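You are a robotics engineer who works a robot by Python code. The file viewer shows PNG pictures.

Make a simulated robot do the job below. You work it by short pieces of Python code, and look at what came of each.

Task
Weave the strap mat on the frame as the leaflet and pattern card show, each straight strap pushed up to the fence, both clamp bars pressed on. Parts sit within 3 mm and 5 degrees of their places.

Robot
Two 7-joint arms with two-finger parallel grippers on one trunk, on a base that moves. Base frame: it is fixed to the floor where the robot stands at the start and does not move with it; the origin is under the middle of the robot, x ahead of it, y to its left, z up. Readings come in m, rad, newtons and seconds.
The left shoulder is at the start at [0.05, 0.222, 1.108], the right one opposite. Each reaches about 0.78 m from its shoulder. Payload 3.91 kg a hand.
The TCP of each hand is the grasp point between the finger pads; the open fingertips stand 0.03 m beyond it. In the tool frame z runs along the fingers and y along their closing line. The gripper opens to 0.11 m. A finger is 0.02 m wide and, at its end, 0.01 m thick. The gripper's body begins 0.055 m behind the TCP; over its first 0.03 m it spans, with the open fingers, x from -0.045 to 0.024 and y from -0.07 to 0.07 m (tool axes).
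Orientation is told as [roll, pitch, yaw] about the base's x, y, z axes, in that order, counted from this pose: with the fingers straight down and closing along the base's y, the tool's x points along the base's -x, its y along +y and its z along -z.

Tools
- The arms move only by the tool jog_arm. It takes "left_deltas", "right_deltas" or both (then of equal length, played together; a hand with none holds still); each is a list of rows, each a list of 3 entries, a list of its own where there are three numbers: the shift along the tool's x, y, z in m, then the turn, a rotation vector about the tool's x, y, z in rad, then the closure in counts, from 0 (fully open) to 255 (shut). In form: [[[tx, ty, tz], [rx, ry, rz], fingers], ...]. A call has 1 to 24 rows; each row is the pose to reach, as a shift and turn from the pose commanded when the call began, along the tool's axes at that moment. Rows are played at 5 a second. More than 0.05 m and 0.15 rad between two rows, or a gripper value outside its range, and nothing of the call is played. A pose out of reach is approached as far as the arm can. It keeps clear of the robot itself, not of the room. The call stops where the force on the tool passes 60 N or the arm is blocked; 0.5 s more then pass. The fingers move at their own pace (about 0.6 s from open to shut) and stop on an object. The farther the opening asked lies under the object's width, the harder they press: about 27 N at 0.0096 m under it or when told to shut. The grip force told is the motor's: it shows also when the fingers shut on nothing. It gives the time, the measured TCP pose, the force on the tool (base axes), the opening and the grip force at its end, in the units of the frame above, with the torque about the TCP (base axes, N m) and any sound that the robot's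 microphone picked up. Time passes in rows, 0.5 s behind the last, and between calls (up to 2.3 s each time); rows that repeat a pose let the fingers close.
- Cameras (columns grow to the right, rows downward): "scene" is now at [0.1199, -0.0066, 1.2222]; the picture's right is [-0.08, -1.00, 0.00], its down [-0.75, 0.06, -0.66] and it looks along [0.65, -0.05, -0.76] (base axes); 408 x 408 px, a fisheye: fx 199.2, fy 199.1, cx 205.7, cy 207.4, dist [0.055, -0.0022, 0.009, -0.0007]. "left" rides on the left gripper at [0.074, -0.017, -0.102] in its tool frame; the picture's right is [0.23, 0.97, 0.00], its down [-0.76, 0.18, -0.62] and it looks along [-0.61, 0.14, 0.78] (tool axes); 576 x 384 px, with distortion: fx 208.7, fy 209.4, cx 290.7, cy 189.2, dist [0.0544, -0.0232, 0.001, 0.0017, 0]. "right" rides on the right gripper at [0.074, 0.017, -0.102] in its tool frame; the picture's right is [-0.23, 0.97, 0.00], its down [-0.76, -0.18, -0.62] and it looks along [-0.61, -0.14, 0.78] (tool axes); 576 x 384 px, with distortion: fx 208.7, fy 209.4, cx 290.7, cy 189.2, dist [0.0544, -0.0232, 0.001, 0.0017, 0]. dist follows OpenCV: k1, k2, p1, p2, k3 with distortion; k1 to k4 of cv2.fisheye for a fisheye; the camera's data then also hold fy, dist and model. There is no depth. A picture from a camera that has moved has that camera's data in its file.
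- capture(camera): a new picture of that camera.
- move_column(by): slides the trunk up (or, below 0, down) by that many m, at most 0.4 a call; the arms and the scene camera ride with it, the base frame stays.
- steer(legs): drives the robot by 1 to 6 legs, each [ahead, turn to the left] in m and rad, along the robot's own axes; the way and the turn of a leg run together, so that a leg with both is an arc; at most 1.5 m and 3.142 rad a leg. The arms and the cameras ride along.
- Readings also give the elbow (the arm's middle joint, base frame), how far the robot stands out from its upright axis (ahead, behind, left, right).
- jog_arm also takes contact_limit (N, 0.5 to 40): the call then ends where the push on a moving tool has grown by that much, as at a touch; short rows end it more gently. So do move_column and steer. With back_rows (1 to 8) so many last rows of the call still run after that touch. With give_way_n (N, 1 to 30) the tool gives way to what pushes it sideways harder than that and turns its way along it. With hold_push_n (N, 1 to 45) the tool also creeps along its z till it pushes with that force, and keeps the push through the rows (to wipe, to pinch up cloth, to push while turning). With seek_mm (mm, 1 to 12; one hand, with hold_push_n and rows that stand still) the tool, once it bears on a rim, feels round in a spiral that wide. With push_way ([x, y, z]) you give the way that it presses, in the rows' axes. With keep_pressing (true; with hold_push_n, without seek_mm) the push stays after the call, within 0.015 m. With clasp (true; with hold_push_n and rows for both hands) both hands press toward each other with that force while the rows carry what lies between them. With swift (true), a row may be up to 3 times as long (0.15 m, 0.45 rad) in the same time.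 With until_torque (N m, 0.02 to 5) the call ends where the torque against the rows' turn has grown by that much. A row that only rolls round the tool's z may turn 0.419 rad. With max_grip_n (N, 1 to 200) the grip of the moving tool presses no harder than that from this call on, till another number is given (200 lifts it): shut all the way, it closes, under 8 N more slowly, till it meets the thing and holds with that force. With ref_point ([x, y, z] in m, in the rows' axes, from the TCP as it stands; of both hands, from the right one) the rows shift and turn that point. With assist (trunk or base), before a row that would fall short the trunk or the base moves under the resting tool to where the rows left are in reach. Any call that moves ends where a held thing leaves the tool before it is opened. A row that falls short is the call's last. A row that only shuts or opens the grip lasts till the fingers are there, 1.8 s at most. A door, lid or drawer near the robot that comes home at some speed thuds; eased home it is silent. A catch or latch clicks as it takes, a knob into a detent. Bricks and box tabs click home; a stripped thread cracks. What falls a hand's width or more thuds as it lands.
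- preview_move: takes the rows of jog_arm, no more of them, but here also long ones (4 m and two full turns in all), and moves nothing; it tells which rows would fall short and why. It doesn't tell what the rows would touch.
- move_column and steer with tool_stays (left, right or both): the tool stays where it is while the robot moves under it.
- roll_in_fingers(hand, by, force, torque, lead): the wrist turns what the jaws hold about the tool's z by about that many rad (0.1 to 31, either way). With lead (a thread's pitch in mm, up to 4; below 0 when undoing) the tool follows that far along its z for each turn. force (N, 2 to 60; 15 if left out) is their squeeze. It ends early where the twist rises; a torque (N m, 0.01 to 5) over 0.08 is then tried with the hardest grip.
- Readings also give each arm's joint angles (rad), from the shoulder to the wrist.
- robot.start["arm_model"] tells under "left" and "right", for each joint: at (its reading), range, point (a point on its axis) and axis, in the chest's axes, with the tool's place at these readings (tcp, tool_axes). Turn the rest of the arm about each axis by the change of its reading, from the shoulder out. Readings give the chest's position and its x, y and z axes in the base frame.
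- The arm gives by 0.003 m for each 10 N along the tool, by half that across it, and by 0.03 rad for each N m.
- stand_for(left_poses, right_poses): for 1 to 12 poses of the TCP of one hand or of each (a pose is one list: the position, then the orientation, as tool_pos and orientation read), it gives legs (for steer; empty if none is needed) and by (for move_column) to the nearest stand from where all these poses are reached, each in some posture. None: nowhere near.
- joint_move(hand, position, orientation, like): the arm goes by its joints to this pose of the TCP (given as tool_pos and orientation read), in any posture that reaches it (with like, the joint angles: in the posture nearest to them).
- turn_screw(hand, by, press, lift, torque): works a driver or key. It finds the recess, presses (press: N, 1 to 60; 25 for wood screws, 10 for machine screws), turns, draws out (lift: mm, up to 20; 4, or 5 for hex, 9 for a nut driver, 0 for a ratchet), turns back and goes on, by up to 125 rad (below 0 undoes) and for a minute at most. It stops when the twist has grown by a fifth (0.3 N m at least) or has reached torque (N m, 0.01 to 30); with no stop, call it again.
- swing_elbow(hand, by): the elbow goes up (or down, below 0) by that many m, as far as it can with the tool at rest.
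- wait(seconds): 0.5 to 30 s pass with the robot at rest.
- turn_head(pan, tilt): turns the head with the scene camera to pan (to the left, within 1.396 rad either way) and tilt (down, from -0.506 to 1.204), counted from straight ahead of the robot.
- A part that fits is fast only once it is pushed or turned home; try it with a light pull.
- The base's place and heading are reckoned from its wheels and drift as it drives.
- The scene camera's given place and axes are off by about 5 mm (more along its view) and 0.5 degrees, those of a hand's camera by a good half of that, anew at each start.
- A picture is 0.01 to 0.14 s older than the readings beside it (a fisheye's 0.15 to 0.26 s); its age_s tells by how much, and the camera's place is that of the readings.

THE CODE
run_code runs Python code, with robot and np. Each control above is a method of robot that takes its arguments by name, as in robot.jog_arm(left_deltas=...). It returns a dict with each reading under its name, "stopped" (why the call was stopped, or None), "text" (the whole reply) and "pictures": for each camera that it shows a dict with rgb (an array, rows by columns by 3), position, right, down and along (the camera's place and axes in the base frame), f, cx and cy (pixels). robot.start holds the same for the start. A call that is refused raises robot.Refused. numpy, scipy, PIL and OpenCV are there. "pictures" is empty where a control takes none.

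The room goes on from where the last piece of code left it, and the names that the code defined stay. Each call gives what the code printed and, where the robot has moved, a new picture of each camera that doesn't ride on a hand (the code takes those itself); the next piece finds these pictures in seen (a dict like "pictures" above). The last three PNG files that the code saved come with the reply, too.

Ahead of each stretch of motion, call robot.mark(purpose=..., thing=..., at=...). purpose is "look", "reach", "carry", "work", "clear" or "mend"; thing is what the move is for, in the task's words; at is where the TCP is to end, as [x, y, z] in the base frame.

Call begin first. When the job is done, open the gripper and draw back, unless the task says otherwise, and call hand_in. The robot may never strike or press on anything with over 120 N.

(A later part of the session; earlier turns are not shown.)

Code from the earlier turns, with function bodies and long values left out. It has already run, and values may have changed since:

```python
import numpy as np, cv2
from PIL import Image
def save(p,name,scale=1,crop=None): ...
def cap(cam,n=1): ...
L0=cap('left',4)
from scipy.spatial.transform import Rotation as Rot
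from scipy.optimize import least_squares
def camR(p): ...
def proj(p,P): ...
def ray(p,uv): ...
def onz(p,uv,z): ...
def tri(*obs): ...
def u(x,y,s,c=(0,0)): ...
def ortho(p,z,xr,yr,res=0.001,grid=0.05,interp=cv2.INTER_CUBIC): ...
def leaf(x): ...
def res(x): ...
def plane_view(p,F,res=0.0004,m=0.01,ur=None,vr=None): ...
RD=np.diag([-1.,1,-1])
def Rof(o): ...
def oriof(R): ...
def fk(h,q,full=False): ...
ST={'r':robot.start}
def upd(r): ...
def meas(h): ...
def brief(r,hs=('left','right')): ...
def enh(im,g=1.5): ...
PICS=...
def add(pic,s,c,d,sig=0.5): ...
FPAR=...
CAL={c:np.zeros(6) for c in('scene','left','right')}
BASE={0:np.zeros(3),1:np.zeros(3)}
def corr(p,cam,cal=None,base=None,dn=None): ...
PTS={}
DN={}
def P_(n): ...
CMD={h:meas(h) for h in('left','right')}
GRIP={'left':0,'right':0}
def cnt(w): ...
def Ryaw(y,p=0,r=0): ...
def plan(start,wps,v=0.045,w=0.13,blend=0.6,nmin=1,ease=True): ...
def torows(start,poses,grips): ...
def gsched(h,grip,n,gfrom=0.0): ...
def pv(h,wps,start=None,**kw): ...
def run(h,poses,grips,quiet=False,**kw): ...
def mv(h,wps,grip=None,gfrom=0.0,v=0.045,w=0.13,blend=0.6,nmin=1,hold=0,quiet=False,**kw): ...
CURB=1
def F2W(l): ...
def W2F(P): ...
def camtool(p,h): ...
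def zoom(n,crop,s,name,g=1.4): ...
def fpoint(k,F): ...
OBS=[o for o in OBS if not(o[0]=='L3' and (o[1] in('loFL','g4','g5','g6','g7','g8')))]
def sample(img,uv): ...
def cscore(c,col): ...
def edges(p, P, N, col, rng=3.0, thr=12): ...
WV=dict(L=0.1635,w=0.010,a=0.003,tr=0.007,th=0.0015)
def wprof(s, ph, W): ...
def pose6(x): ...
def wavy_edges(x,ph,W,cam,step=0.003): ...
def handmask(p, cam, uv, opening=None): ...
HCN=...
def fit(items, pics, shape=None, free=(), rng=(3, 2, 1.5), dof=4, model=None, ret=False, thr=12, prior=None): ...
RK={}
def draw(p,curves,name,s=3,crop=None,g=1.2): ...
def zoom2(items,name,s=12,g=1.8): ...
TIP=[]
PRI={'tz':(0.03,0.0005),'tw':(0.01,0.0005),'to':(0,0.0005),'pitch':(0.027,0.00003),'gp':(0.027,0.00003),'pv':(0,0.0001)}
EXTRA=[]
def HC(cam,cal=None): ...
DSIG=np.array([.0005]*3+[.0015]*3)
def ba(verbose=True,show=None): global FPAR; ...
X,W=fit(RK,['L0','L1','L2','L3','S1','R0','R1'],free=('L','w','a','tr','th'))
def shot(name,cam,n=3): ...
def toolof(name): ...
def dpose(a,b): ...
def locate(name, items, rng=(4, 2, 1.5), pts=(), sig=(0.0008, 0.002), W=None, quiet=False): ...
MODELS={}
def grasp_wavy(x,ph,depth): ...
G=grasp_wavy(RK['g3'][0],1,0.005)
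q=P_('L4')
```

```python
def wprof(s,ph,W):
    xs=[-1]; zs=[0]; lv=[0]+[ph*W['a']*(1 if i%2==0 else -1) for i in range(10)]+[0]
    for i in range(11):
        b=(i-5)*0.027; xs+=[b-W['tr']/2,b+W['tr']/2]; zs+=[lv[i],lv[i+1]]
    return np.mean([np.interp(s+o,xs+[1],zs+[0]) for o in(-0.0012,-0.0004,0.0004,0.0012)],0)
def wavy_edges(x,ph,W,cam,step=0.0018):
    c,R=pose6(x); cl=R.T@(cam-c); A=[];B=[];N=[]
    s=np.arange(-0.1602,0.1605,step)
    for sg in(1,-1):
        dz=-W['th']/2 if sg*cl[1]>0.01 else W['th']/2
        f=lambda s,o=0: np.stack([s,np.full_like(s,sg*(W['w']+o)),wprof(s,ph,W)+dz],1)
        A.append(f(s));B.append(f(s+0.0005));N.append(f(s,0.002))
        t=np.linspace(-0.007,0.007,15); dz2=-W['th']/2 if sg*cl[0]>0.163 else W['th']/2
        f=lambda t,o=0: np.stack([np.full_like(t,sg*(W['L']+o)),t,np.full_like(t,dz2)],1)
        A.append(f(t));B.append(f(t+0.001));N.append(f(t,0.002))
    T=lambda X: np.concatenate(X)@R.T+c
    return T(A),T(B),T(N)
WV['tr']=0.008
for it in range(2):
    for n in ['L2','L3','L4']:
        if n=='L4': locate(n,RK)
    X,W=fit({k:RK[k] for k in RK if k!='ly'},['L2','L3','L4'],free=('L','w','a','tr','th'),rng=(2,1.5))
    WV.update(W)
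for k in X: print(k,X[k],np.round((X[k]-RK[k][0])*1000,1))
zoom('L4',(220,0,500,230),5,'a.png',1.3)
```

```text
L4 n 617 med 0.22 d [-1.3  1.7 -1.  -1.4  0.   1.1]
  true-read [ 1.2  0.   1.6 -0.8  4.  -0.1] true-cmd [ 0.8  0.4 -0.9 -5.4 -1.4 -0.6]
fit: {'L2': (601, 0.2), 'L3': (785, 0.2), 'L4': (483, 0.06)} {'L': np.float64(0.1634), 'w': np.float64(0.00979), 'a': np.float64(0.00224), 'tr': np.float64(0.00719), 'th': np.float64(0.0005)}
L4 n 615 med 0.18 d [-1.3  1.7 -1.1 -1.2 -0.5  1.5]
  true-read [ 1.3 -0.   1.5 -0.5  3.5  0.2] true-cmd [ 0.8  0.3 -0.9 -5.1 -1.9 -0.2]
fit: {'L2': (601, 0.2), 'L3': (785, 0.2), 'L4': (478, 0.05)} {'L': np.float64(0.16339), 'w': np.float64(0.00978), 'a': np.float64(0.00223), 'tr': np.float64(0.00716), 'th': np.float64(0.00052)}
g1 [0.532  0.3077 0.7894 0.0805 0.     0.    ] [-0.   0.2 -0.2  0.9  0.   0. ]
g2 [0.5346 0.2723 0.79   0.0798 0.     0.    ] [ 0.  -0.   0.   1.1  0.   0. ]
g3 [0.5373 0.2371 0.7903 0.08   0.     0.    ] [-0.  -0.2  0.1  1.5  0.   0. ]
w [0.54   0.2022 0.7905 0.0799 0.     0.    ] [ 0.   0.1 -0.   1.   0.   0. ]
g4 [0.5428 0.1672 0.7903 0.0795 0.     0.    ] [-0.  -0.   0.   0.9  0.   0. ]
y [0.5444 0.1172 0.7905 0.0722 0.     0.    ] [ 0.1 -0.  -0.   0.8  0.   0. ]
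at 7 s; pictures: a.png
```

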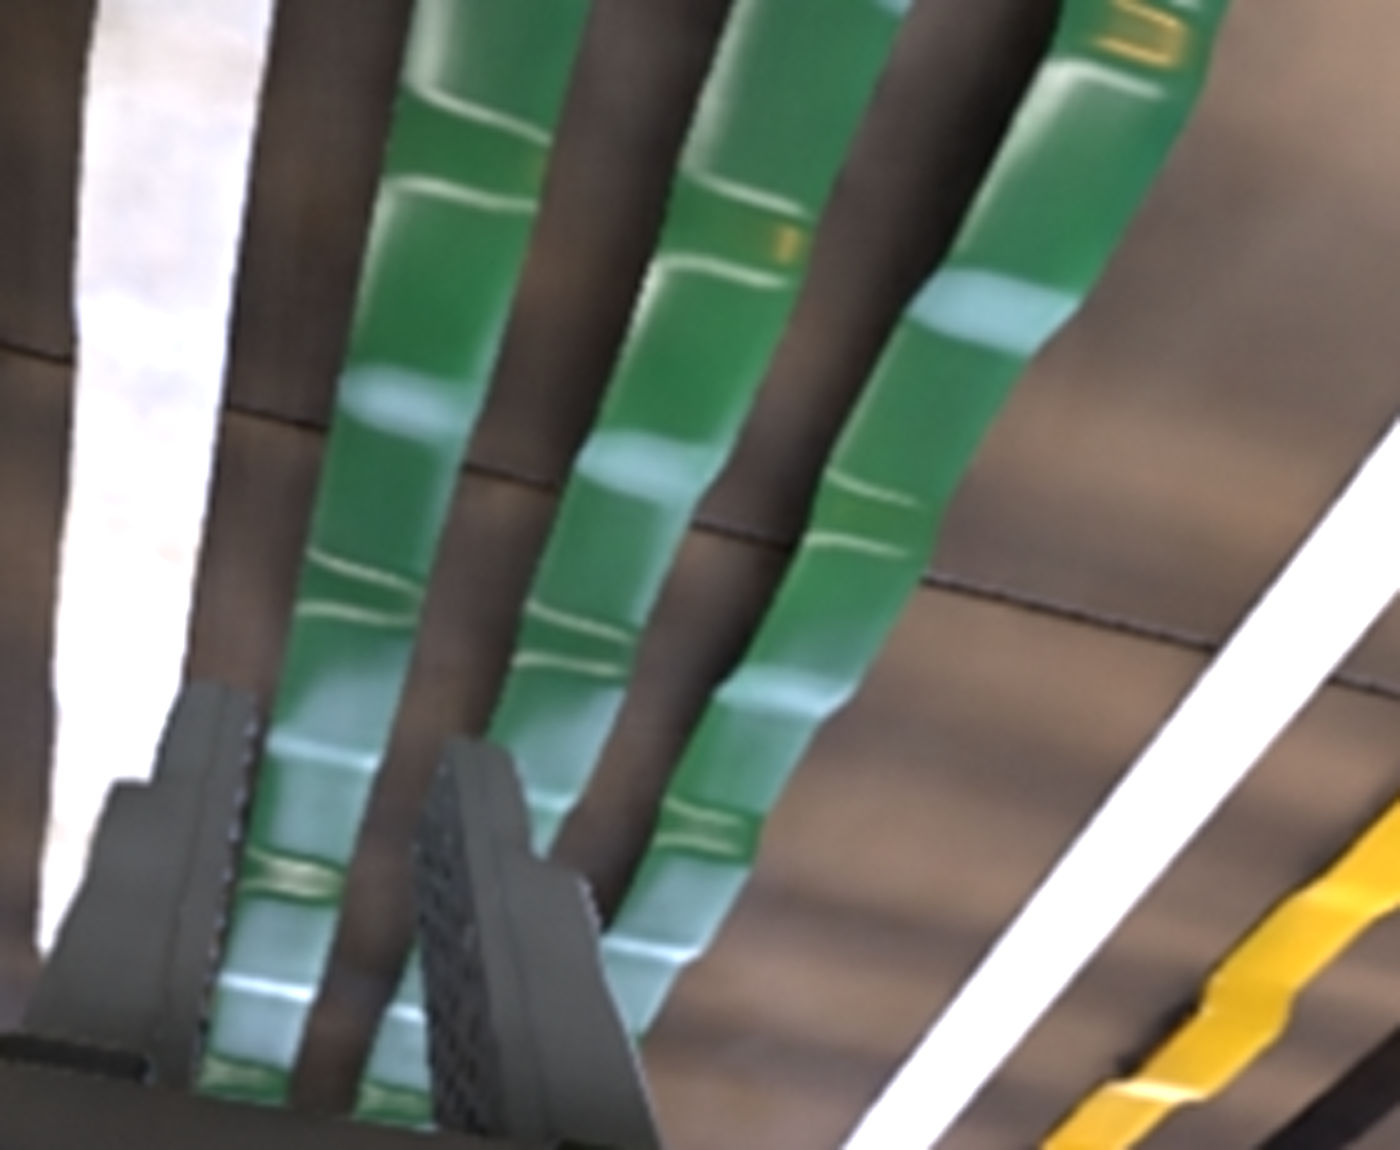

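```python
for k in X: RK[k][0]=X[k]
def comp(target,name,gain=1.0,gr=1.0):
    # command that should give the target, from the offset seen in picture name
    cam=PICS[name][1]; t=toolof(name); c=PICS[name][0]['cmd'][cam]
    e=t[0]-c[0]; er=Rot.from_matrix(t[1]@c[1].T).as_rotvec()
    return target[0]-gain*e, Rot.from_rotvec(-gr*er).as_matrix()@target[1]
G=grasp_wavy(RK['g3'][0],1,0.005); C=comp(G,'L4',1,0.7)
poses=plan(CMD['left'],[C],v=0.015,blend=0.4)
r=run('left',poses+[C]*3,[GRIP['left']]*(len(poses)+1)+[cnt(0.014)]*2)
p=shot('L5','left'); HELD=RK.pop('g3'); t=locate('L5',RK); print('aim',dpose(t,G))
X,_=fit({'h':HELD},['L5'],dof=4,rng=(3,2,1.5)); print(X['h'],np.round((X['h']-HELD[0])*1000,1))
def inhand(x,t): 
    c,R=pose6(x); return t[1].T@(c-t[0]),t[1].T@R
def x6(c,R):
    e=Rot.from_matrix(R).as_euler('xyz'); return np.array([*c,e[2],e[1],e[0]])
IH=inhand(X['h'],t); print(IH[0],Rot.from_matrix(RD.T@IH[1]).as_rotvec())
zoom('L5',(150,0,450,230),4,'a.png',1.3)
```

```text
t 9.2 stopped: None base [0.2059, 0.0021, 0.001] chest [0.2064, 0.0002, 1.1076]
  left [0.5228, 0.2358, 0.8193] [0.005, -0.004, 0.079] F [-0.1, -0.6, -0.1] T [-0.01, 0.04, 0.0] open 0.0187 grip 13.5 
    q [1.766, 1.061, -2.196, 2.271, -1.806, 1.169, -1.836] elbow [0.4163, 0.4742, 1.1254]
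  >> left joints allow a turn about the tool's z of: [1.222, -4.887]
   rows 7 err mm [-0.3  0.1  0.9] mrad [ 1.7 -4.9 -1.1]
L5 n 500 med 0.20 d [ 0.2  0.8  0.1 -0.7 -0.8  1. ]
  true-read [ 0.7 -0.7 -0.4 -1.2 -0.4 -0.5] true-cmd [ 0.4 -0.7  0.4  0.5 -5.4 -1.6]
aim [-0.4 -1.   1.4  4.1 -4.  -1.4]
fit: {'L5': (21, 0.02)} {}
[0.5377 0.2364 0.7888 0.0777 0.     0.    ] [ 0.4 -0.7 -1.5 -2.3  0.   0. ]
[-0.0141  0.0001  0.0301] [-0.0038  0.0043 -0.0008]
at 9 s; pictures: scene, a.png
```

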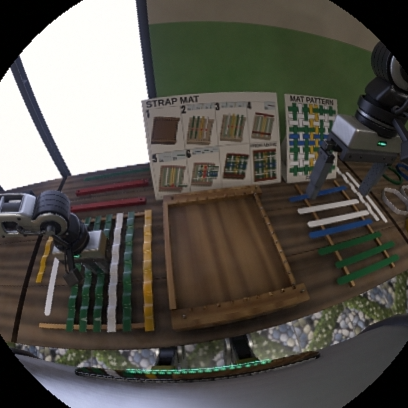

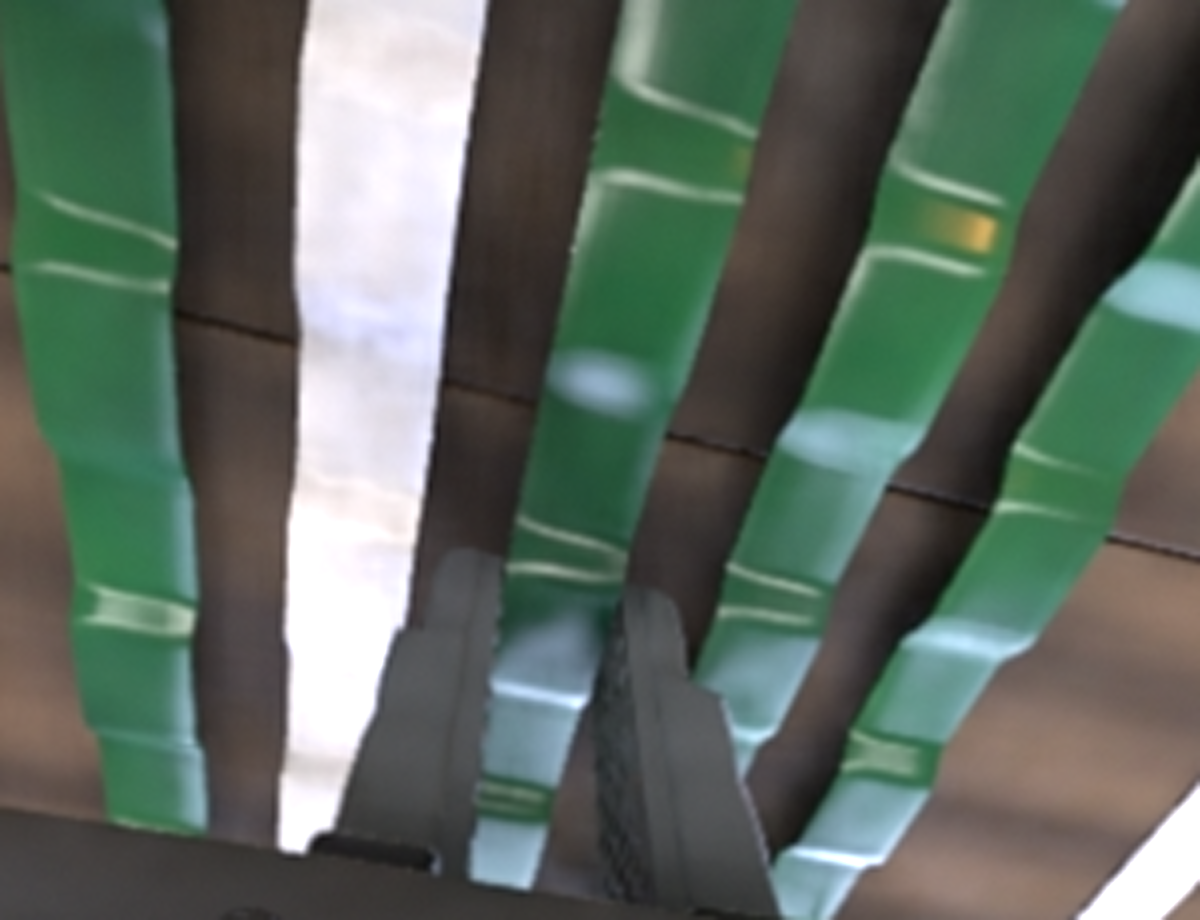

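```python
_edges=edges
def edges(p,P,N,col,rng=3.0,thr=12): return _edges(p,P,N,col,rng,thr*0.45)
for n in ['L4','L5']: t=locate(n,{**RK,**({'h':HELD} if n=='L4' else {})})
print('aim',dpose(t,G))
X,_=fit({'h':HELD},['L5'],dof=4,rng=(3,2,1.5)); print(X['h'],np.round((X['h']-HELD[0])*1000,1))
X,_=fit({'h':HELD},['L5'],dof=[0,1,3],rng=(3,2,1.5)); print(X['h'],np.round((X['h']-HELD[0])*1000,1))
X2,_=fit({'h':HELD},['L5'],dof=[1,3],rng=(3,2,1.5)); print(X2['h'],np.round((X2['h']-HELD[0])*1000,1))
IH=inhand(X2['h'],t); print(IH[0],Rot.from_matrix(RD.T@IH[1]).as_rotvec())
q=P_('L5'); draw(q,[wavy_edges(X2['h'],1,WV,q['position'])[0]],'a.png',5,(200,0,400,230))
```

```text
L4 n 915 med 0.19 d [-1.3  1.5 -1.2 -1.  -1.2  2.5]
  true-read [ 1.3 -0.   1.5 -0.3  2.7  1.3] true-cmd [ 0.8  0.3 -1.  -4.9 -2.7  0.8]
L5 n 680 med 0.21 d [ 0.1  0.8 -0.  -0.8 -1.7  1.3]
  true-read [ 0.7 -0.7 -0.5 -1.3 -1.4 -0.2] true-cmd [ 0.4 -0.6  0.4  0.4 -6.3 -1.3]
aim [-0.4 -1.   1.3  4.  -5.  -1.1]
fit: {'L5': (87, 0.04)} {}
[0.5372 0.2365 0.7883 0.0786 0.     0.    ] [-0.1 -0.6 -1.9 -1.4  0.   0. ]
fit: {'L5': (86, 0.25)} {}
[0.5372 0.2363 0.7903 0.0778 0.     0.    ] [-0.1 -0.9  0.  -2.1  0.   0. ]
fit: {'L5': (86, 0.25)} {}
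[0.5373 0.2363 0.7903 0.0779 0.     0.    ] [ 0.  -0.9  0.  -2.   0.   0. ]
[-0.0137 -0.      0.0286] [-0.0036  0.0053 -0.0009]
at 9 s; pictures: a.png
```

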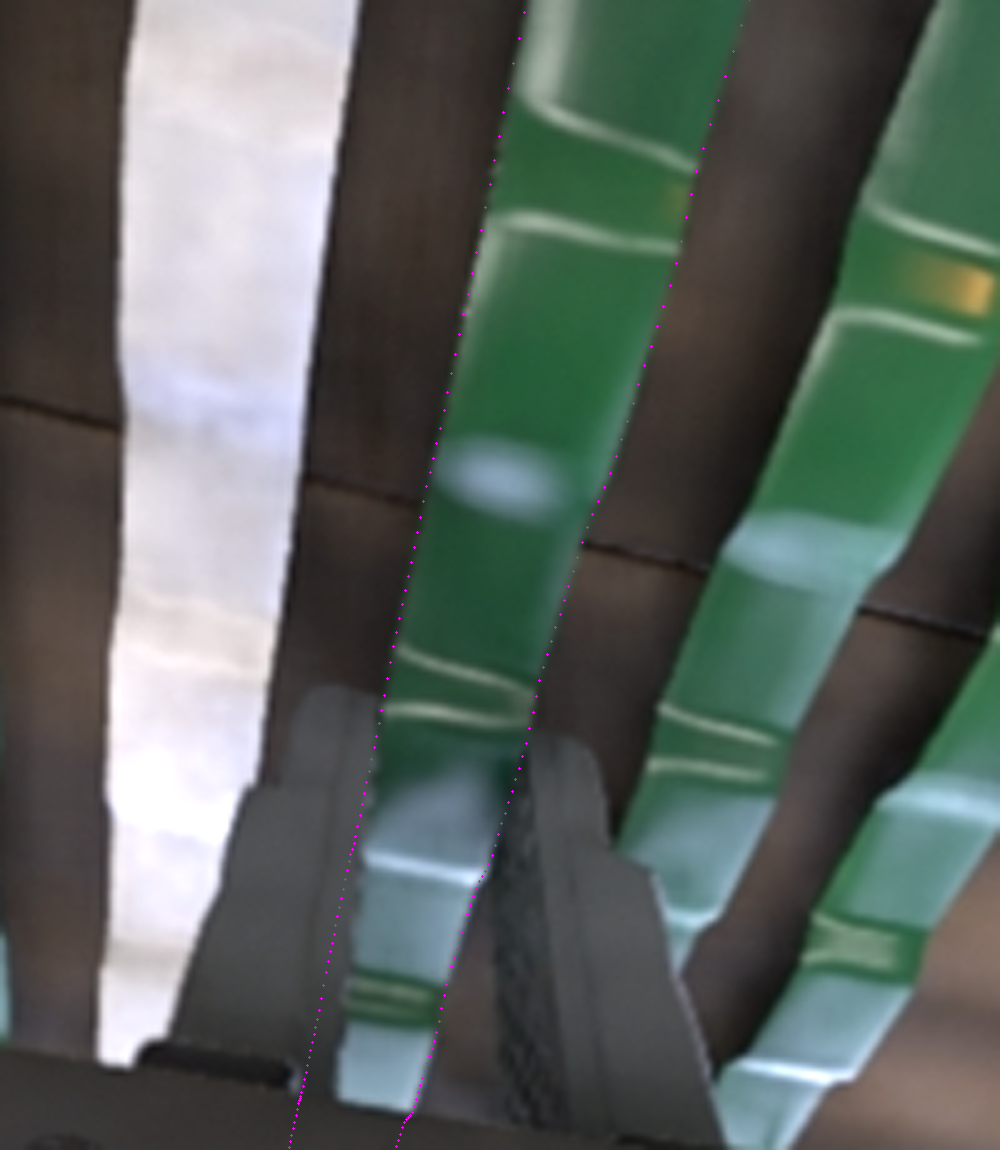

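```python
def lane_x(i,dz=0.0,du=0.0): return np.array([*F2W([du,(4.5-i)*0.027,0.0006+dz]),FPAR['yaw'],0,0])
def toolfor(x,ih):
    c,R=pose6(x); Rt=R@ih[1].T; return c-Rt@ih[0],Rt
T=toolfor(lane_x(1),IH); print(T[0],oriof(T[1]))
robot.mark(purpose='carry',thing='green wavy strap to lane 1',at=T[0].tolist())
c0=CMD['left']
r=mv('left',[(c0[0]+[0,0,0.065],c0[1],0.03),(T[0]+[0,0,0.04],T[1]),(T[0]+[0,0,0.014],T[1],0.02)],blend=0.5)
p=shot('L6','left'); t=locate('L6',RK)
def frame_pts():
    P=[fpoint('g%d'%i,FPAR) for i in range(11)]+[fpoint(a+'%d'%i,FPAR) for i in range(9) for a in 'fb']+[fpoint(k,FPAR) for k in('FL','FR','BL','BR')]
    F=FPAR; s=np.linspace(-F['ri'],F['ri'],60); o=np.ones(60)
    return [np.array(P),F2W(np.stack([s,o*F['fi'],o*F['fz']],1)),F2W(np.stack([s,o*F['vl'],o*F['fz']],1))]
def heldx(t,ih): return x6(t[0]+t[1]@ih[0],t[1]@ih[1])
q=P_('L6'); hx=heldx(t,IH); print('held in frame',np.round(W2F(hx[:3])*1000,1),np.round((hx[3:]-[FPAR['yaw'],0,0])*1000,1))
draw(q,frame_pts()+[wavy_edges(hx,1,WV,q['position'])[0]],'a.png',2.5,(0,0,576,270))
```

```text
[0.5455 0.0132 0.8514] [ 0.0036 -0.0053  0.0792]
t 11.6 stopped: None base [0.2059, 0.0021, 0.001] chest [0.2076, -0.0005, 1.1078]
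  left [0.5464, 0.0116, 0.8654] [0.005, -0.004, 0.079] F [0.0, 0.0, -0.1] T [0.01, -0.05, -0.02] open 0.0187 grip 13.6 
    q [1.726, 0.272, -1.909, 1.951, -1.543, 1.246, -1.415] elbow [0.5481, 0.286, 1.1484]
  >> left joints allow a turn about the tool's z of: [1.571, -4.363]
   rows 10 err mm [ 0.9 -1.6 -0. ] mrad [ 1.3  1.4 -0.2]
L6 n 1095 med 0.16 d [-0.   0.3  0.7 -2.2 -0.8  2.8]
  true-read [-0.4  0.5  0.5 -1.9 -0.8  0.9] true-cmd [ 0.6 -1.1  0.5 -0.6  0.5  0.7]
held in frame [ 0.5 93.4 15. ] [ 0.7  0.6 -0.5]
at 12 s; pictures: scene, a.png
```

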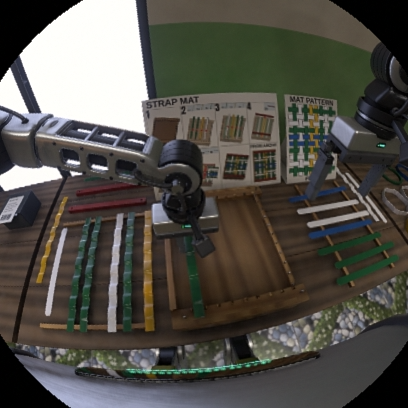

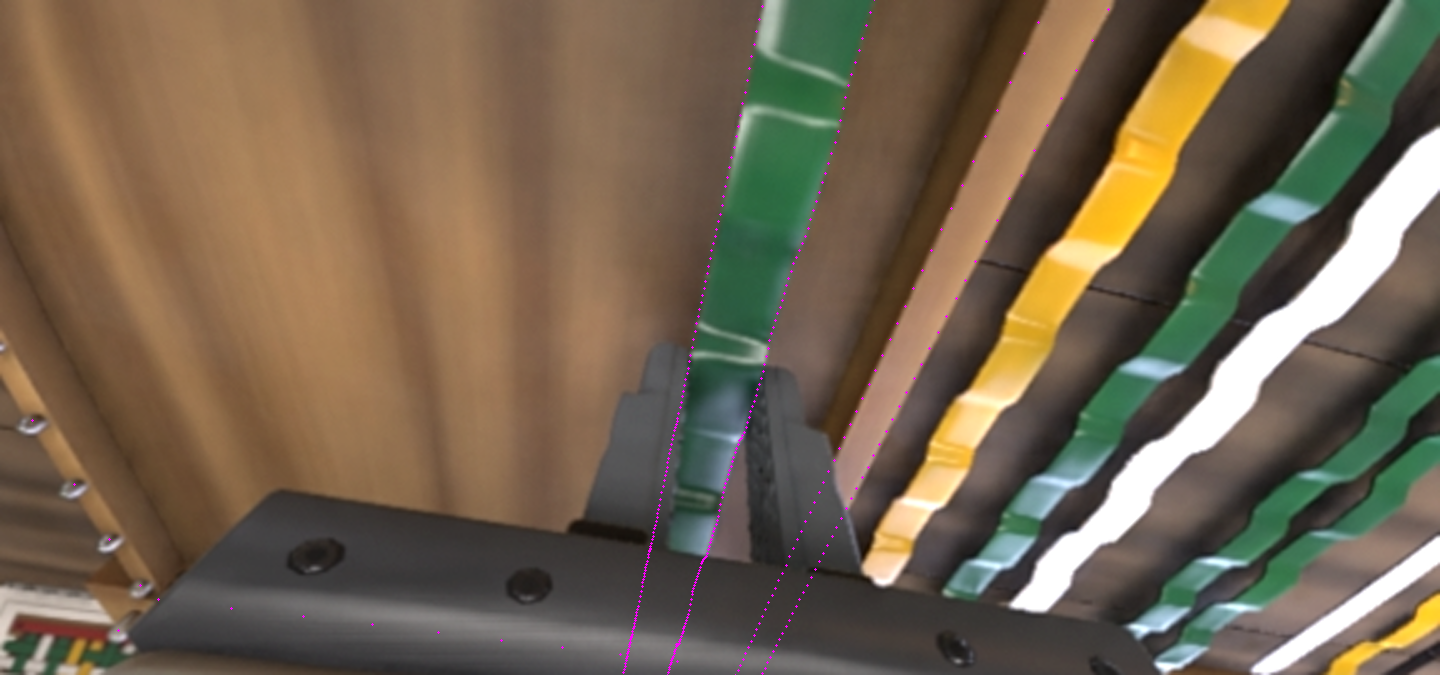

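```python
def still(name,cam,ref,n=4):
    # a picture from a camera that has not moved since picture ref
    p=shot(name,cam,n); q=PICS[ref][0]
    for k in('position','right','down','along'): p[k]=q[k]
    DN[name]=DN[ref].copy(); return p
def shift(a,b,box):
    x0,y0,x1,y1=box; A=PICS[a][0]['rgbf'][y0:y1,x0:x1].mean(2); B=PICS[b][0]['rgbf'][y0:y1,x0:x1].mean(2)
    M=np.eye(2,3,dtype=np.float32); cv2.findTransformECC(A,B,M,cv2.MOTION_TRANSLATION); return M[:,2]
still('S2','scene','S1'); still('R2','right','R1')
print(shift('S1','S2',(225,270,320,330)),shift('R1','R2',(280,0,360,190)))
vis=lambda k,A: (W2F(A)[:,0]<-0.10) if k[0]=='S' else ((W2F(A)[:,0]>0.09) if k[0]=='R' else np.ones(len(A),bool))
X,_=fit({'h':[hx,1,'g',vis]},['L6','S2','R2'],dof=5,prior=[0.002,0.002,0.001,0.02,0.01,0.01]); print(np.round(W2F(X['h'][:3])*1000,1),np.round((X['h'][3:]-[FPAR['yaw'],0,0])*1000,1))
q=P_('S2'); draw(q,frame_pts()+[wavy_edges(hx,1,WV,q['position'])[0]],'a.png',10,(160,260,240,335),1.6)
q=P_('R2'); draw(q,frame_pts()+[wavy_edges(hx,1,WV,q['position'])[0]],'b.png',8,(420,90,540,200),1.4)
```

```text
[-0.0082  0.1819] [ 0.0075 -0.4259]
fit: {'L6': (87, 0.19), 'S2': (81, 0.07), 'R2': (85, 0.24)} {}
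[ 1.3 93.7 13.1] [ 0.7 -6.7 -0.5]
at 12 s; pictures: a.png, b.png
```

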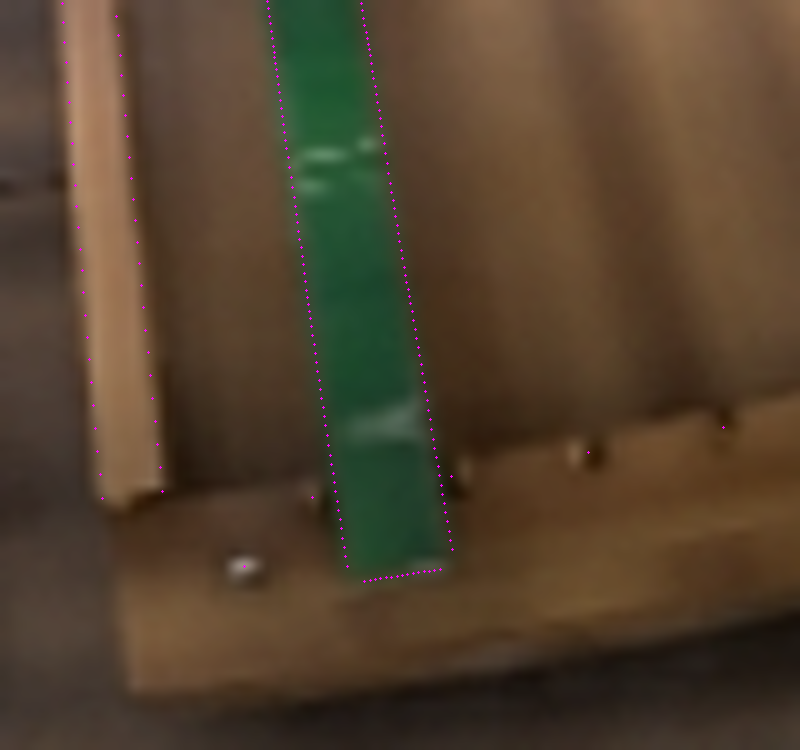

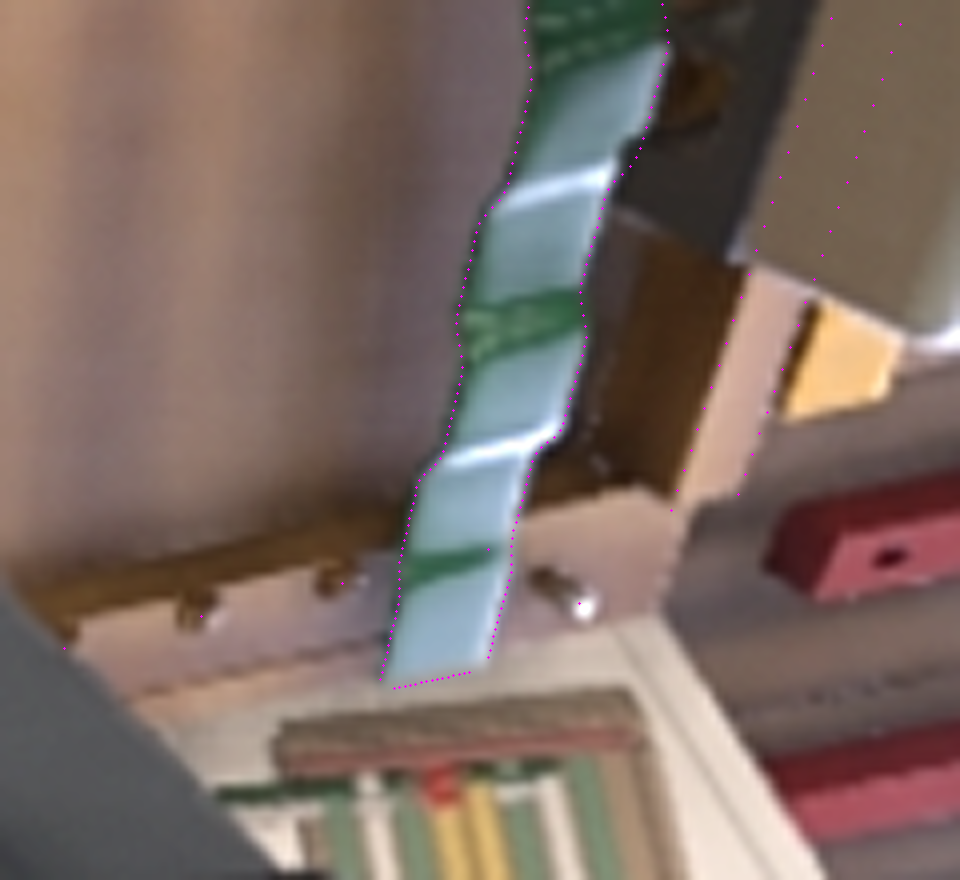

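```python
T=toolfor(lane_x(1,du=-0.0003),IH); C=comp(T,'L6',1,0.7)
r=mv('left',[(C[0]+[0,0,0.007],C[1]),(C[0],C[1])],v=0.004,blend=0.3,contact_limit=4)
p=shot('L7','left'); t=locate('L7',RK)
def report(x): print('  in frame mm',np.round(W2F(x[:3])*1000,1),'mrad',np.round((x[3:]-[FPAR['yaw'],0,0])*1000,1))
hx=heldx(t,IH); report(hx)
still('S3','scene','S1'); still('R3','right','R1')
print(shift('S1','S3',(225,270,320,330)),shift('R1','R3',(280,0,360,190)))
q=P_('S3'); draw(q,[wavy_edges(lane_x(1),1,WV,q['position'])[0]],'a.png',10,(160,260,240,335),1.6)
zoom('R3',(430,120,520,190),12,'b.png',1.4)
```

```text
t 12.9 stopped: None base [0.2059, 0.0021, 0.001] chest [0.2075, -0.0005, 1.1078]
  left [0.5447, 0.0123, 0.8513] [0.005, -0.003, 0.079] F [0.4, 0.9, 1.4] T [0.01, 0.06, 0.0] open 0.0187 grip 13.6 
    q [1.698, 0.269, -1.932, 1.943, -1.574, 1.227, -1.412] elbow [0.545, 0.2818, 1.1401]
  >> left joints allow a turn about the tool's z of: [1.571, -4.363]
   rows 5 err mm [ 0.1 -2.   0.3] mrad [0.8 2.7 0.2]
L7 n 983 med 0.19 d [ 0.5  0.1  1.7 -1.5 -2.4  1.7]
  true-read [ 1.1  0.9  0.8 -2.4  0.5  0.9] true-cmd [ 1.2 -1.1  1.1 -1.6  3.3  1.1]
  in frame mm [ 0.3 94.4  1.2] mrad [ 0.6  3.  -1. ]
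[-0.0046  0.1759] [ 0.0385 -0.4322]
at 13 s; pictures: scene, a.png, b.png
```

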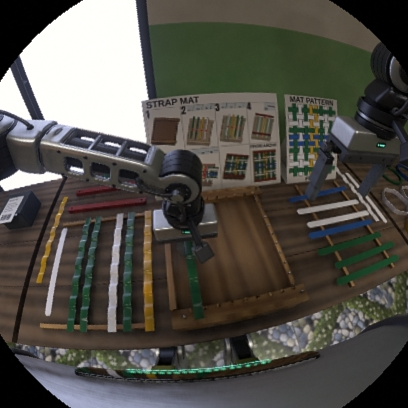

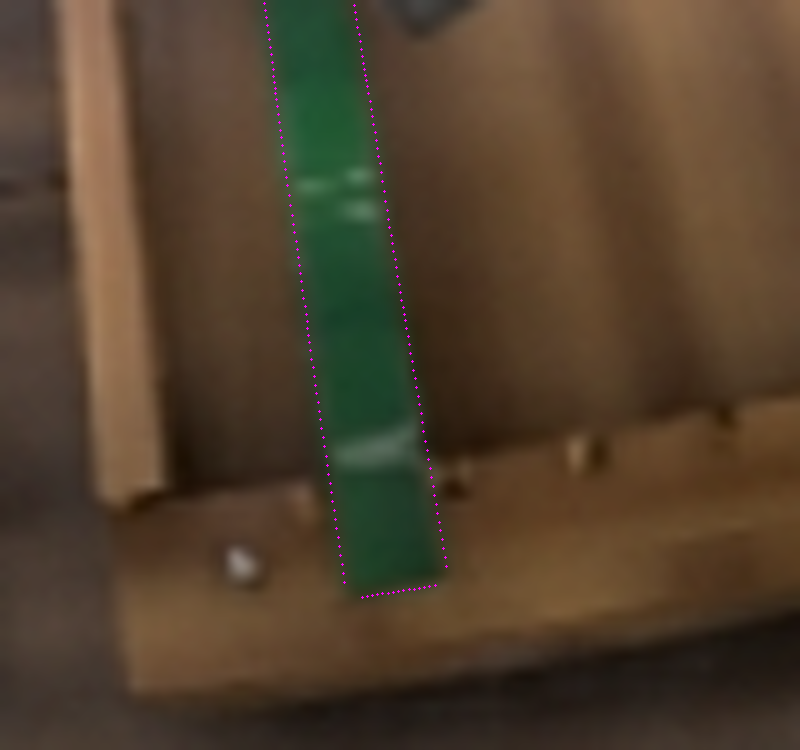

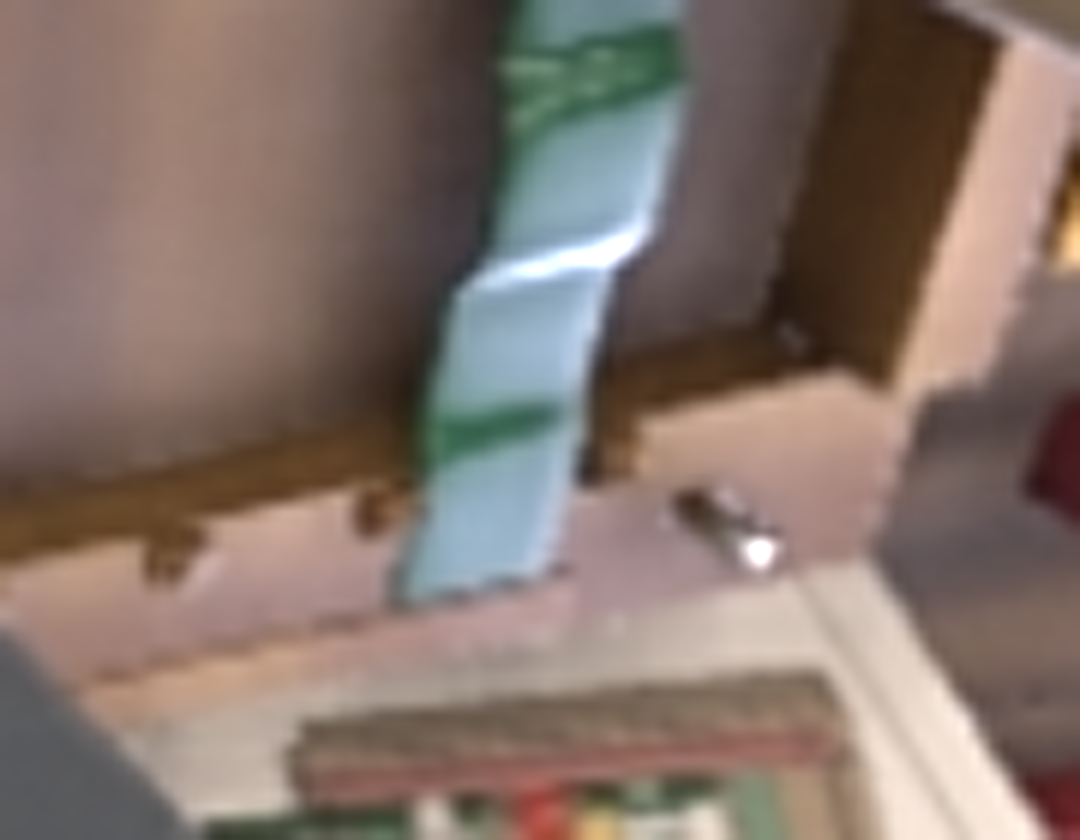

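```python
def release_to(h,wps,wopen,grip2=None,n0=2,**kw):
    c=CMD[h]; poses=plan(c,wps,**kw)
    g=[cnt(wopen)]*n0+[cnt(wopen) if (grip2 is None or i<2) else grip2 for i in range(len(poses))]
    return run(h,[c]*n0+poses,g)
G=grasp_wavy(RK['g2'][0],1,0.005)
c0=CMD['left']
robot.mark(purpose='reach',thing='green wavy strap for lane 3',at=G[0].tolist())
r=release_to('left',[(c0[0]+[0,0,0.04],c0[1],0.025),(np.array([*G[0][:2],c0[0][2]+0.04]),G[1]),(G[0]+[0,0,0.028],G[1],0.03)],0.026,blend=0.5)
p=shot('L8','left'); t=locate('L8',RK)
still('S4','scene','S1'); still('R4','right','R1')
print(shift('S1','S4',(225,270,320,330)),shift('R1','R4',(280,0,360,190)))
X,_=fit({'h':[lane_x(1),1,'g']},['S4','R4'],dof=5,prior=[0.002,0.002,0.002,0.02,0.02,0.01]); report(X['h'])
zoom('S4',(160,260,240,335),10,'a.png',1.8)
zoom('R4',(430,120,520,190),12,'b.png',1.4)
```

```text
t 16.0 stopped: None base [0.2059, 0.0021, 0.001] chest [0.2072, 0.0004, 1.1096]
  left [0.5209, 0.2702, 0.8439] [-0.001, -0.003, 0.079] F [-1.2, -0.5, -0.6] T [0.0, -0.01, -0.03] open 0.0256 grip 0.1 
    q [1.801, 1.241, -2.135, 2.288, -1.747, 1.262, -2.005] elbow [0.3685, 0.4998, 1.1241]
  >> left joints allow a turn about the tool's z of: [1.047, -4.887]
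   rows 12 err mm [-0.3 -1.  -1.4] mrad [-0.8 -3.1 -0.8]
L8 n 797 med 0.19 d [-1.1  0.5 -0.6 -1.   1.5  0.1]
  true-read [ 0.6  0.7  0.5 -0.5  3.5  2.4] true-cmd [ 0.3 -0.3 -0.9 -1.3  0.4  1.5]
[0.0683 0.3229] [ 0.0943 -0.4433]
fit: {'S4': (388, 0.21), 'R4': (267, 0.19)} {}
  in frame mm [-0.4 95.1  0.8] mrad [ 2.1 12.6  0. ]
at 16 s; pictures: scene, a.png, b.png
```

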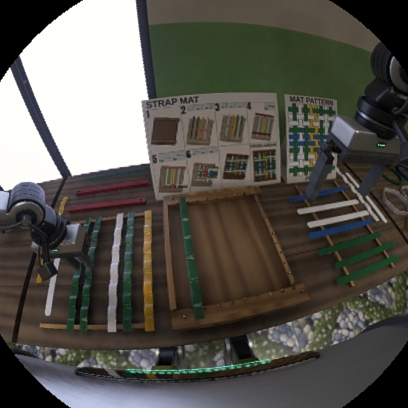

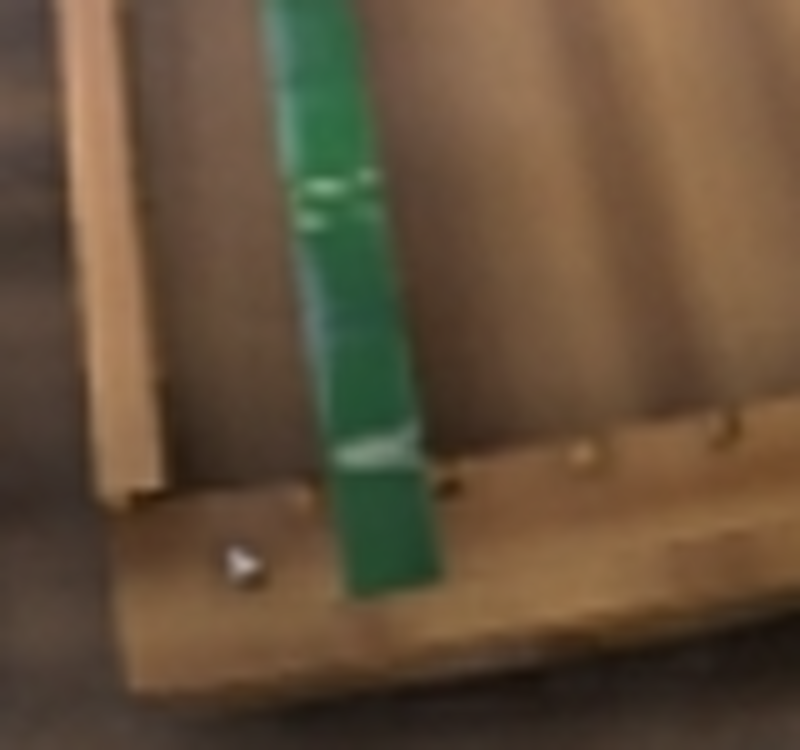

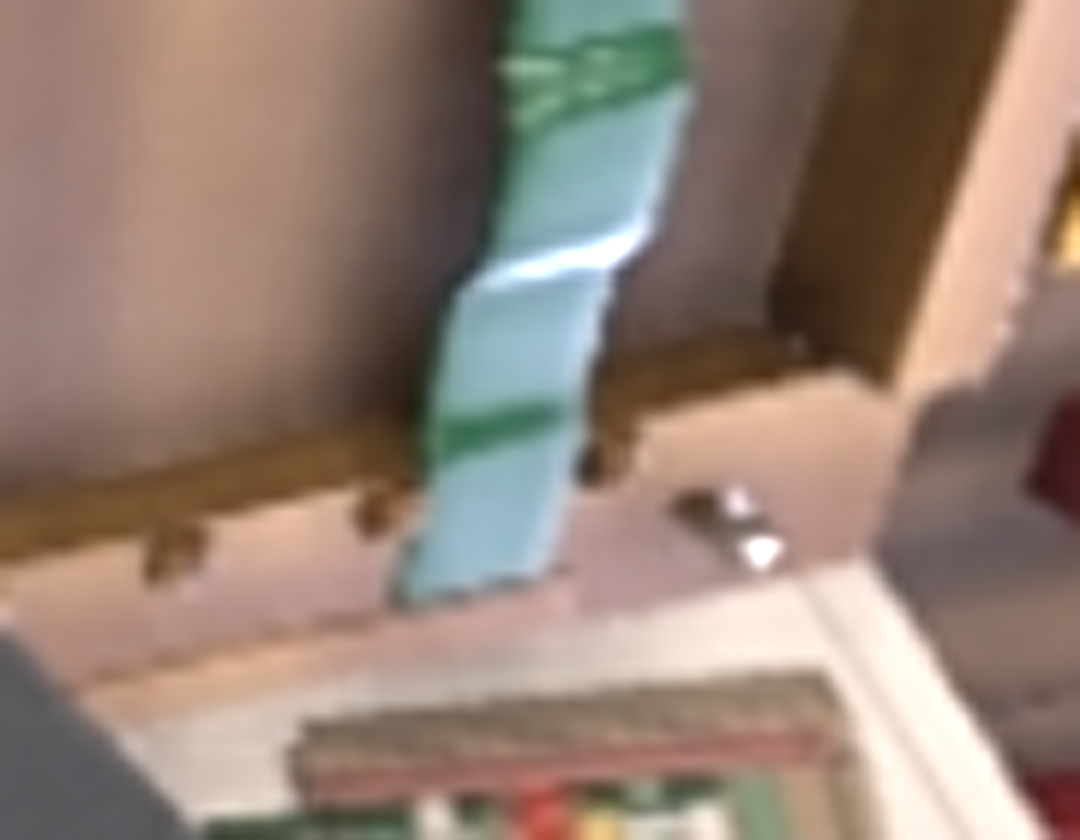

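```python
LN={1:[lane_x(1),1,'g']}
NP={'left':8,'right':4,'scene':4}
def nxt(cam):
    NP[cam]+=1; return cam[0].upper()+str(NP[cam])
def last(cam): return cam[0].upper()+str(NP[cam])
def known(): return {**RK,**{'lane%d'%k:v for k,v in LN.items()}}
def grip_wavy(h,key,depth,wclose=0.014):
    global HELD,IH
    G=grasp_wavy(RK[key][0],RK[key][1],depth); C=comp(G,last(h),1,0.6)
    poses=plan(CMD[h],[C],v=0.015,blend=0.4)
    r=run(h,poses+[C]*3,[GRIP[h]]*(len(poses)+1)+[cnt(wclose)]*2)
    n=nxt(h); shot(n,h); HELD=RK.pop(key); t=locate(n,known()); print('aim',dpose(t,G))
    X2,_=fit({'h':HELD},[n],dof=[1,3],rng=(3,2,1.5)); print('moved',np.round((X2['h']-HELD[0])*1000,1))
    IH=inhand(X2['h'],t); print('in hand',IH[0],Rot.from_matrix(RD.T@IH[1]).as_rotvec()); return r
def carry_wavy(h,lane,thing,lift=0.065):
    T=toolfor(lane_x(lane),IH); robot.mark(purpose='carry',thing=thing,at=T[0].tolist()); c0=CMD[h]
    r=mv(h,[(c0[0]+[0,0,lift],c0[1],0.03),(T[0]+[0,0,0.04],T[1]),(T[0]+[0,0,0.014],T[1],0.02)],blend=0.5)
    n=nxt(h); shot(n,h); t=locate(n,known()); hx=heldx(t,IH); report(hx)
    q=P_(n); draw(q,frame_pts()+[wavy_edges(hx,HELD[1],WV,q['position'])[0]],'a.png',2.5,(0,0,576,270)); return hx
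r=grip_wavy('left','g2',0.005)
assert 0.017<r['left_opening']<0.021
hx=carry_wavy('left',3,'green wavy strap to lane 3')
X,_=fit({'h':LN[1]},[last('left')],dof=5,prior=[0.002,0.002,0.002,0.02,0.02,0.01]); report(X['h'])
```

```text
t 17.7 stopped: None base [0.2059, 0.0021, 0.001] chest [0.2071, 0.0005, 1.1096]
  left [0.5212, 0.2706, 0.8168] [-0.001, -0.003, 0.077] F [-0.8, -0.5, 0.1] T [-0.01, -0.01, -0.03] open 0.0185 grip 13.5 
    q [1.73, 1.213, -2.159, 2.257, -1.819, 1.197, -1.986] elbow [0.3778, 0.4938, 1.1186]
  >> left joints allow a turn about the tool's z of: [1.047, -4.887]
   rows 6 err mm [ 0.4 -1.  -1.3] mrad [-1.5 -2.8 -1.9]
L9 n 541 med 0.22 d [ 1.   0.1 -0.3 -2.6  0.7  1.1]
  true-read [ 0.1  0.2  1.  -0.6  4.   3.2] true-cmd [ 0.5 -0.8 -0.3 -2.2  1.1  1.3]
aim [ 0.2 -0.4  0.6 -1.4  0.9  0.3]
fit: {'L9': (81, 0.23)} {}
moved [ 0.  -0.6  0.  -3.5  0.   0. ]
in hand [-0.0133 -0.0001  0.0278] [ 0.0013 -0.001  -0.0038]
t 20.6 stopped: None base [0.2059, 0.0021, 0.001] chest [0.2051, 0.0008, 1.1104]
  left [0.5504, -0.0419, 0.8652] [-0.001, -0.003, 0.077] F [0.2, 0.1, -0.8] T [-0.01, -0.04, -0.01] open 0.0185 grip 13.4 
    q [1.681, 0.108, -1.862, 1.785, -1.522, 1.276, -1.407] elbow [0.553, 0.235, 1.1379]
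  >> left joints allow a turn about the tool's z of: [1.571, -4.363]
   rows 12 err mm [ 0.2 -1.5  0.6] mrad [ 0.6 -4.  -5.1]
L10 n 975 med 0.20 d [ 0.6 -0.8  2.2 -4.2  0.8  3.8]
  true-read [ 0.7 -0.1  0.5 -2.5  2.2  6.5] true-cmd [ 0.8 -1.5  1.1 -1.8 -1.8  1.4]
  in frame mm [ 0.8 38.9 15.7] mrad [ 1.4 -1.6 -2. ]
fit: {'L10': (123, 0.07)} {}
  in frame mm [ 0.3 94.2  1.2] mrad [ -6.8 -12.3   0. ]
at 21 s; pictures: scene, a.png
```

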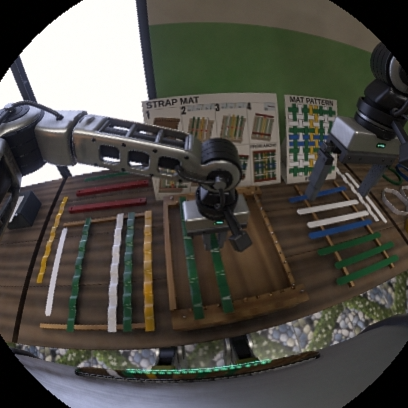

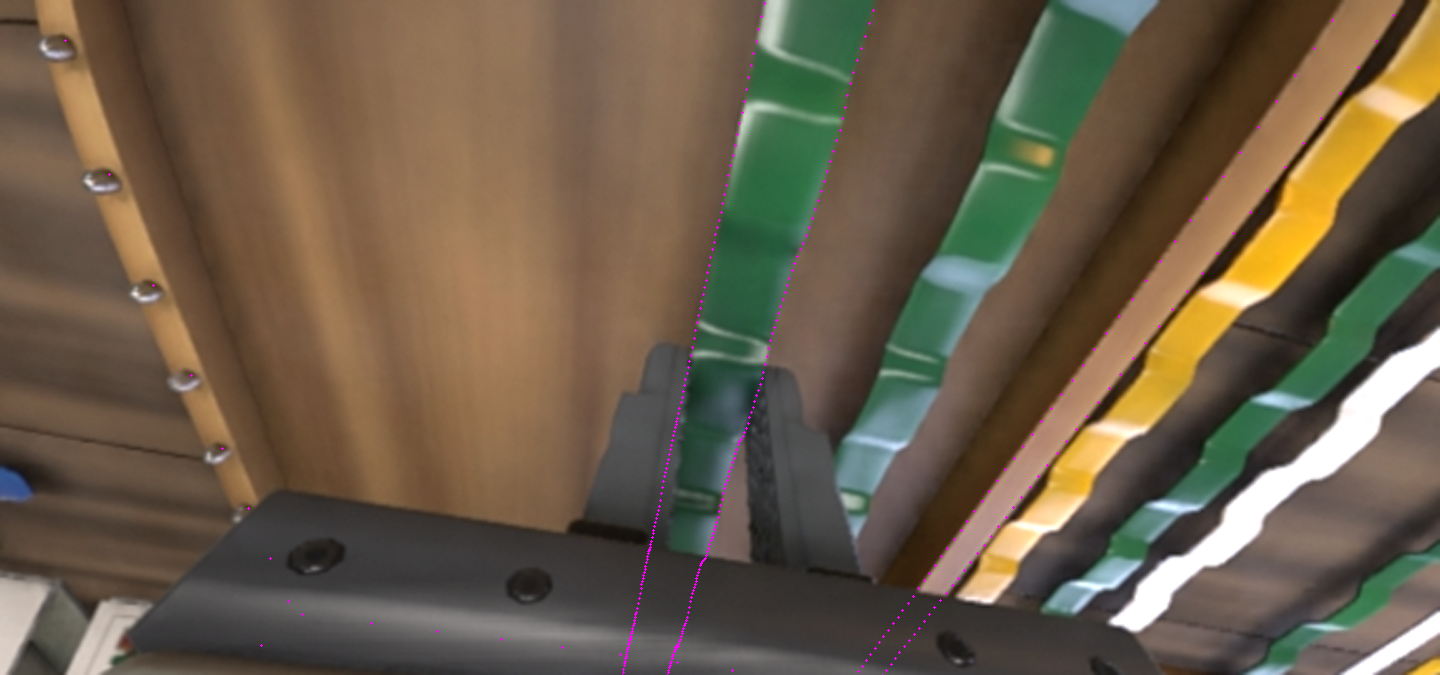

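```python
from scipy.optimize import minimize
from scipy.ndimage import gaussian_filter
def grads(pic):
    if 'gx' not in pic:
        a=np.log(pic['rgbf']+12.0)
        pic['gx']=np.stack([gaussian_filter(a[...,c],0.6,order=(0,1)) for c in range(3)],-1).astype(np.float32)
        pic['gy']=np.stack([gaussian_filter(a[...,c],0.6,order=(1,0)) for c in range(3)],-1).astype(np.float32)
    return pic['gx'],pic['gy']
_sph=np.array([[np.cos(a)*np.cos(b),np.sin(a)*np.cos(b),np.sin(b)] for b in np.linspace(0,np.pi/2,8) for a in np.linspace(0,2*np.pi,32,endpoint=False)])
def outline(uv,n=40):
    h=cv2.convexHull(uv.astype(np.float32))[:,0].astype(float); h=np.vstack([h,h[:1]])
    L=np.r_[0,np.cumsum(np.linalg.norm(np.diff(h,axis=0),axis=1))]; s=np.linspace(0,L[-1],n,endpoint=False)
    P=np.stack([np.interp(s,L,h[:,0]),np.interp(s,L,h[:,1])],1); T=np.roll(P,-1,0)-np.roll(P,1,0); T/=np.linalg.norm(T,axis=1,keepdims=True)
    return P,np.stack([T[:,1],-T[:,0]],1)
def capsule(base,h,rho): return np.vstack([base+_sph[:32]*rho,base+[0,0,h]+_sph*rho])
def oscore(pic,P,N):
    gx,gy=grads(pic); g=sample(gx,P)*N[...,:1]+sample(gy,P)*N[...,1:]
    return np.sqrt(np.linalg.norm(g,axis=-1)).mean(-1)
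def omatch(pic,P,N,rng=4):
    s=np.arange(-rng,rng+0.01,0.5); D=np.stack(np.meshgrid(s,s),-1).reshape(-1,2)
    sc=oscore(pic,P[None]+D[:,None],np.broadcast_to(N,(len(D),)+N.shape)); d0=D[sc.argmax()]
    s=np.arange(-0.5,0.51,0.1); D=d0+np.stack(np.meshgrid(s,s),-1).reshape(-1,2)
    sc=oscore(pic,P[None]+D[:,None],np.broadcast_to(N,(len(D),)+N.shape)); return D[sc.argmax()],sc.max()
def gbase(i): return F2W([(i-5)*0.027,FPAR['gv'],0])
for h in (0.000,0.001,0.002,0.003):
    row=[]
    for rho in (0.002,0.00225,0.0025,0.00275,0.003):
        tot=[]
        for n,ids in (('L10',range(3,7)),('L2',(9,10))):
            p=P_(n)
            for i in ids:
                P,N=outline(proj(p,capsule(gbase(i),h,rho))); tot.append(omatch(PICS[n][0],P,N)[1])
        row.append(np.mean(tot))
    print(h,np.round(row,3))
zoom('L10',(0,0,130,170),7,'a.png',1.3)
```

```text
0.0 [0.543 0.542 0.544 0.534 0.508]
0.001 [0.562 0.56  0.55  0.527 0.511]
0.002 [0.563 0.557 0.556 0.537 0.503]
0.003 [0.558 0.574 0.556 0.514 0.454]
at 21 s; pictures: a.png
```

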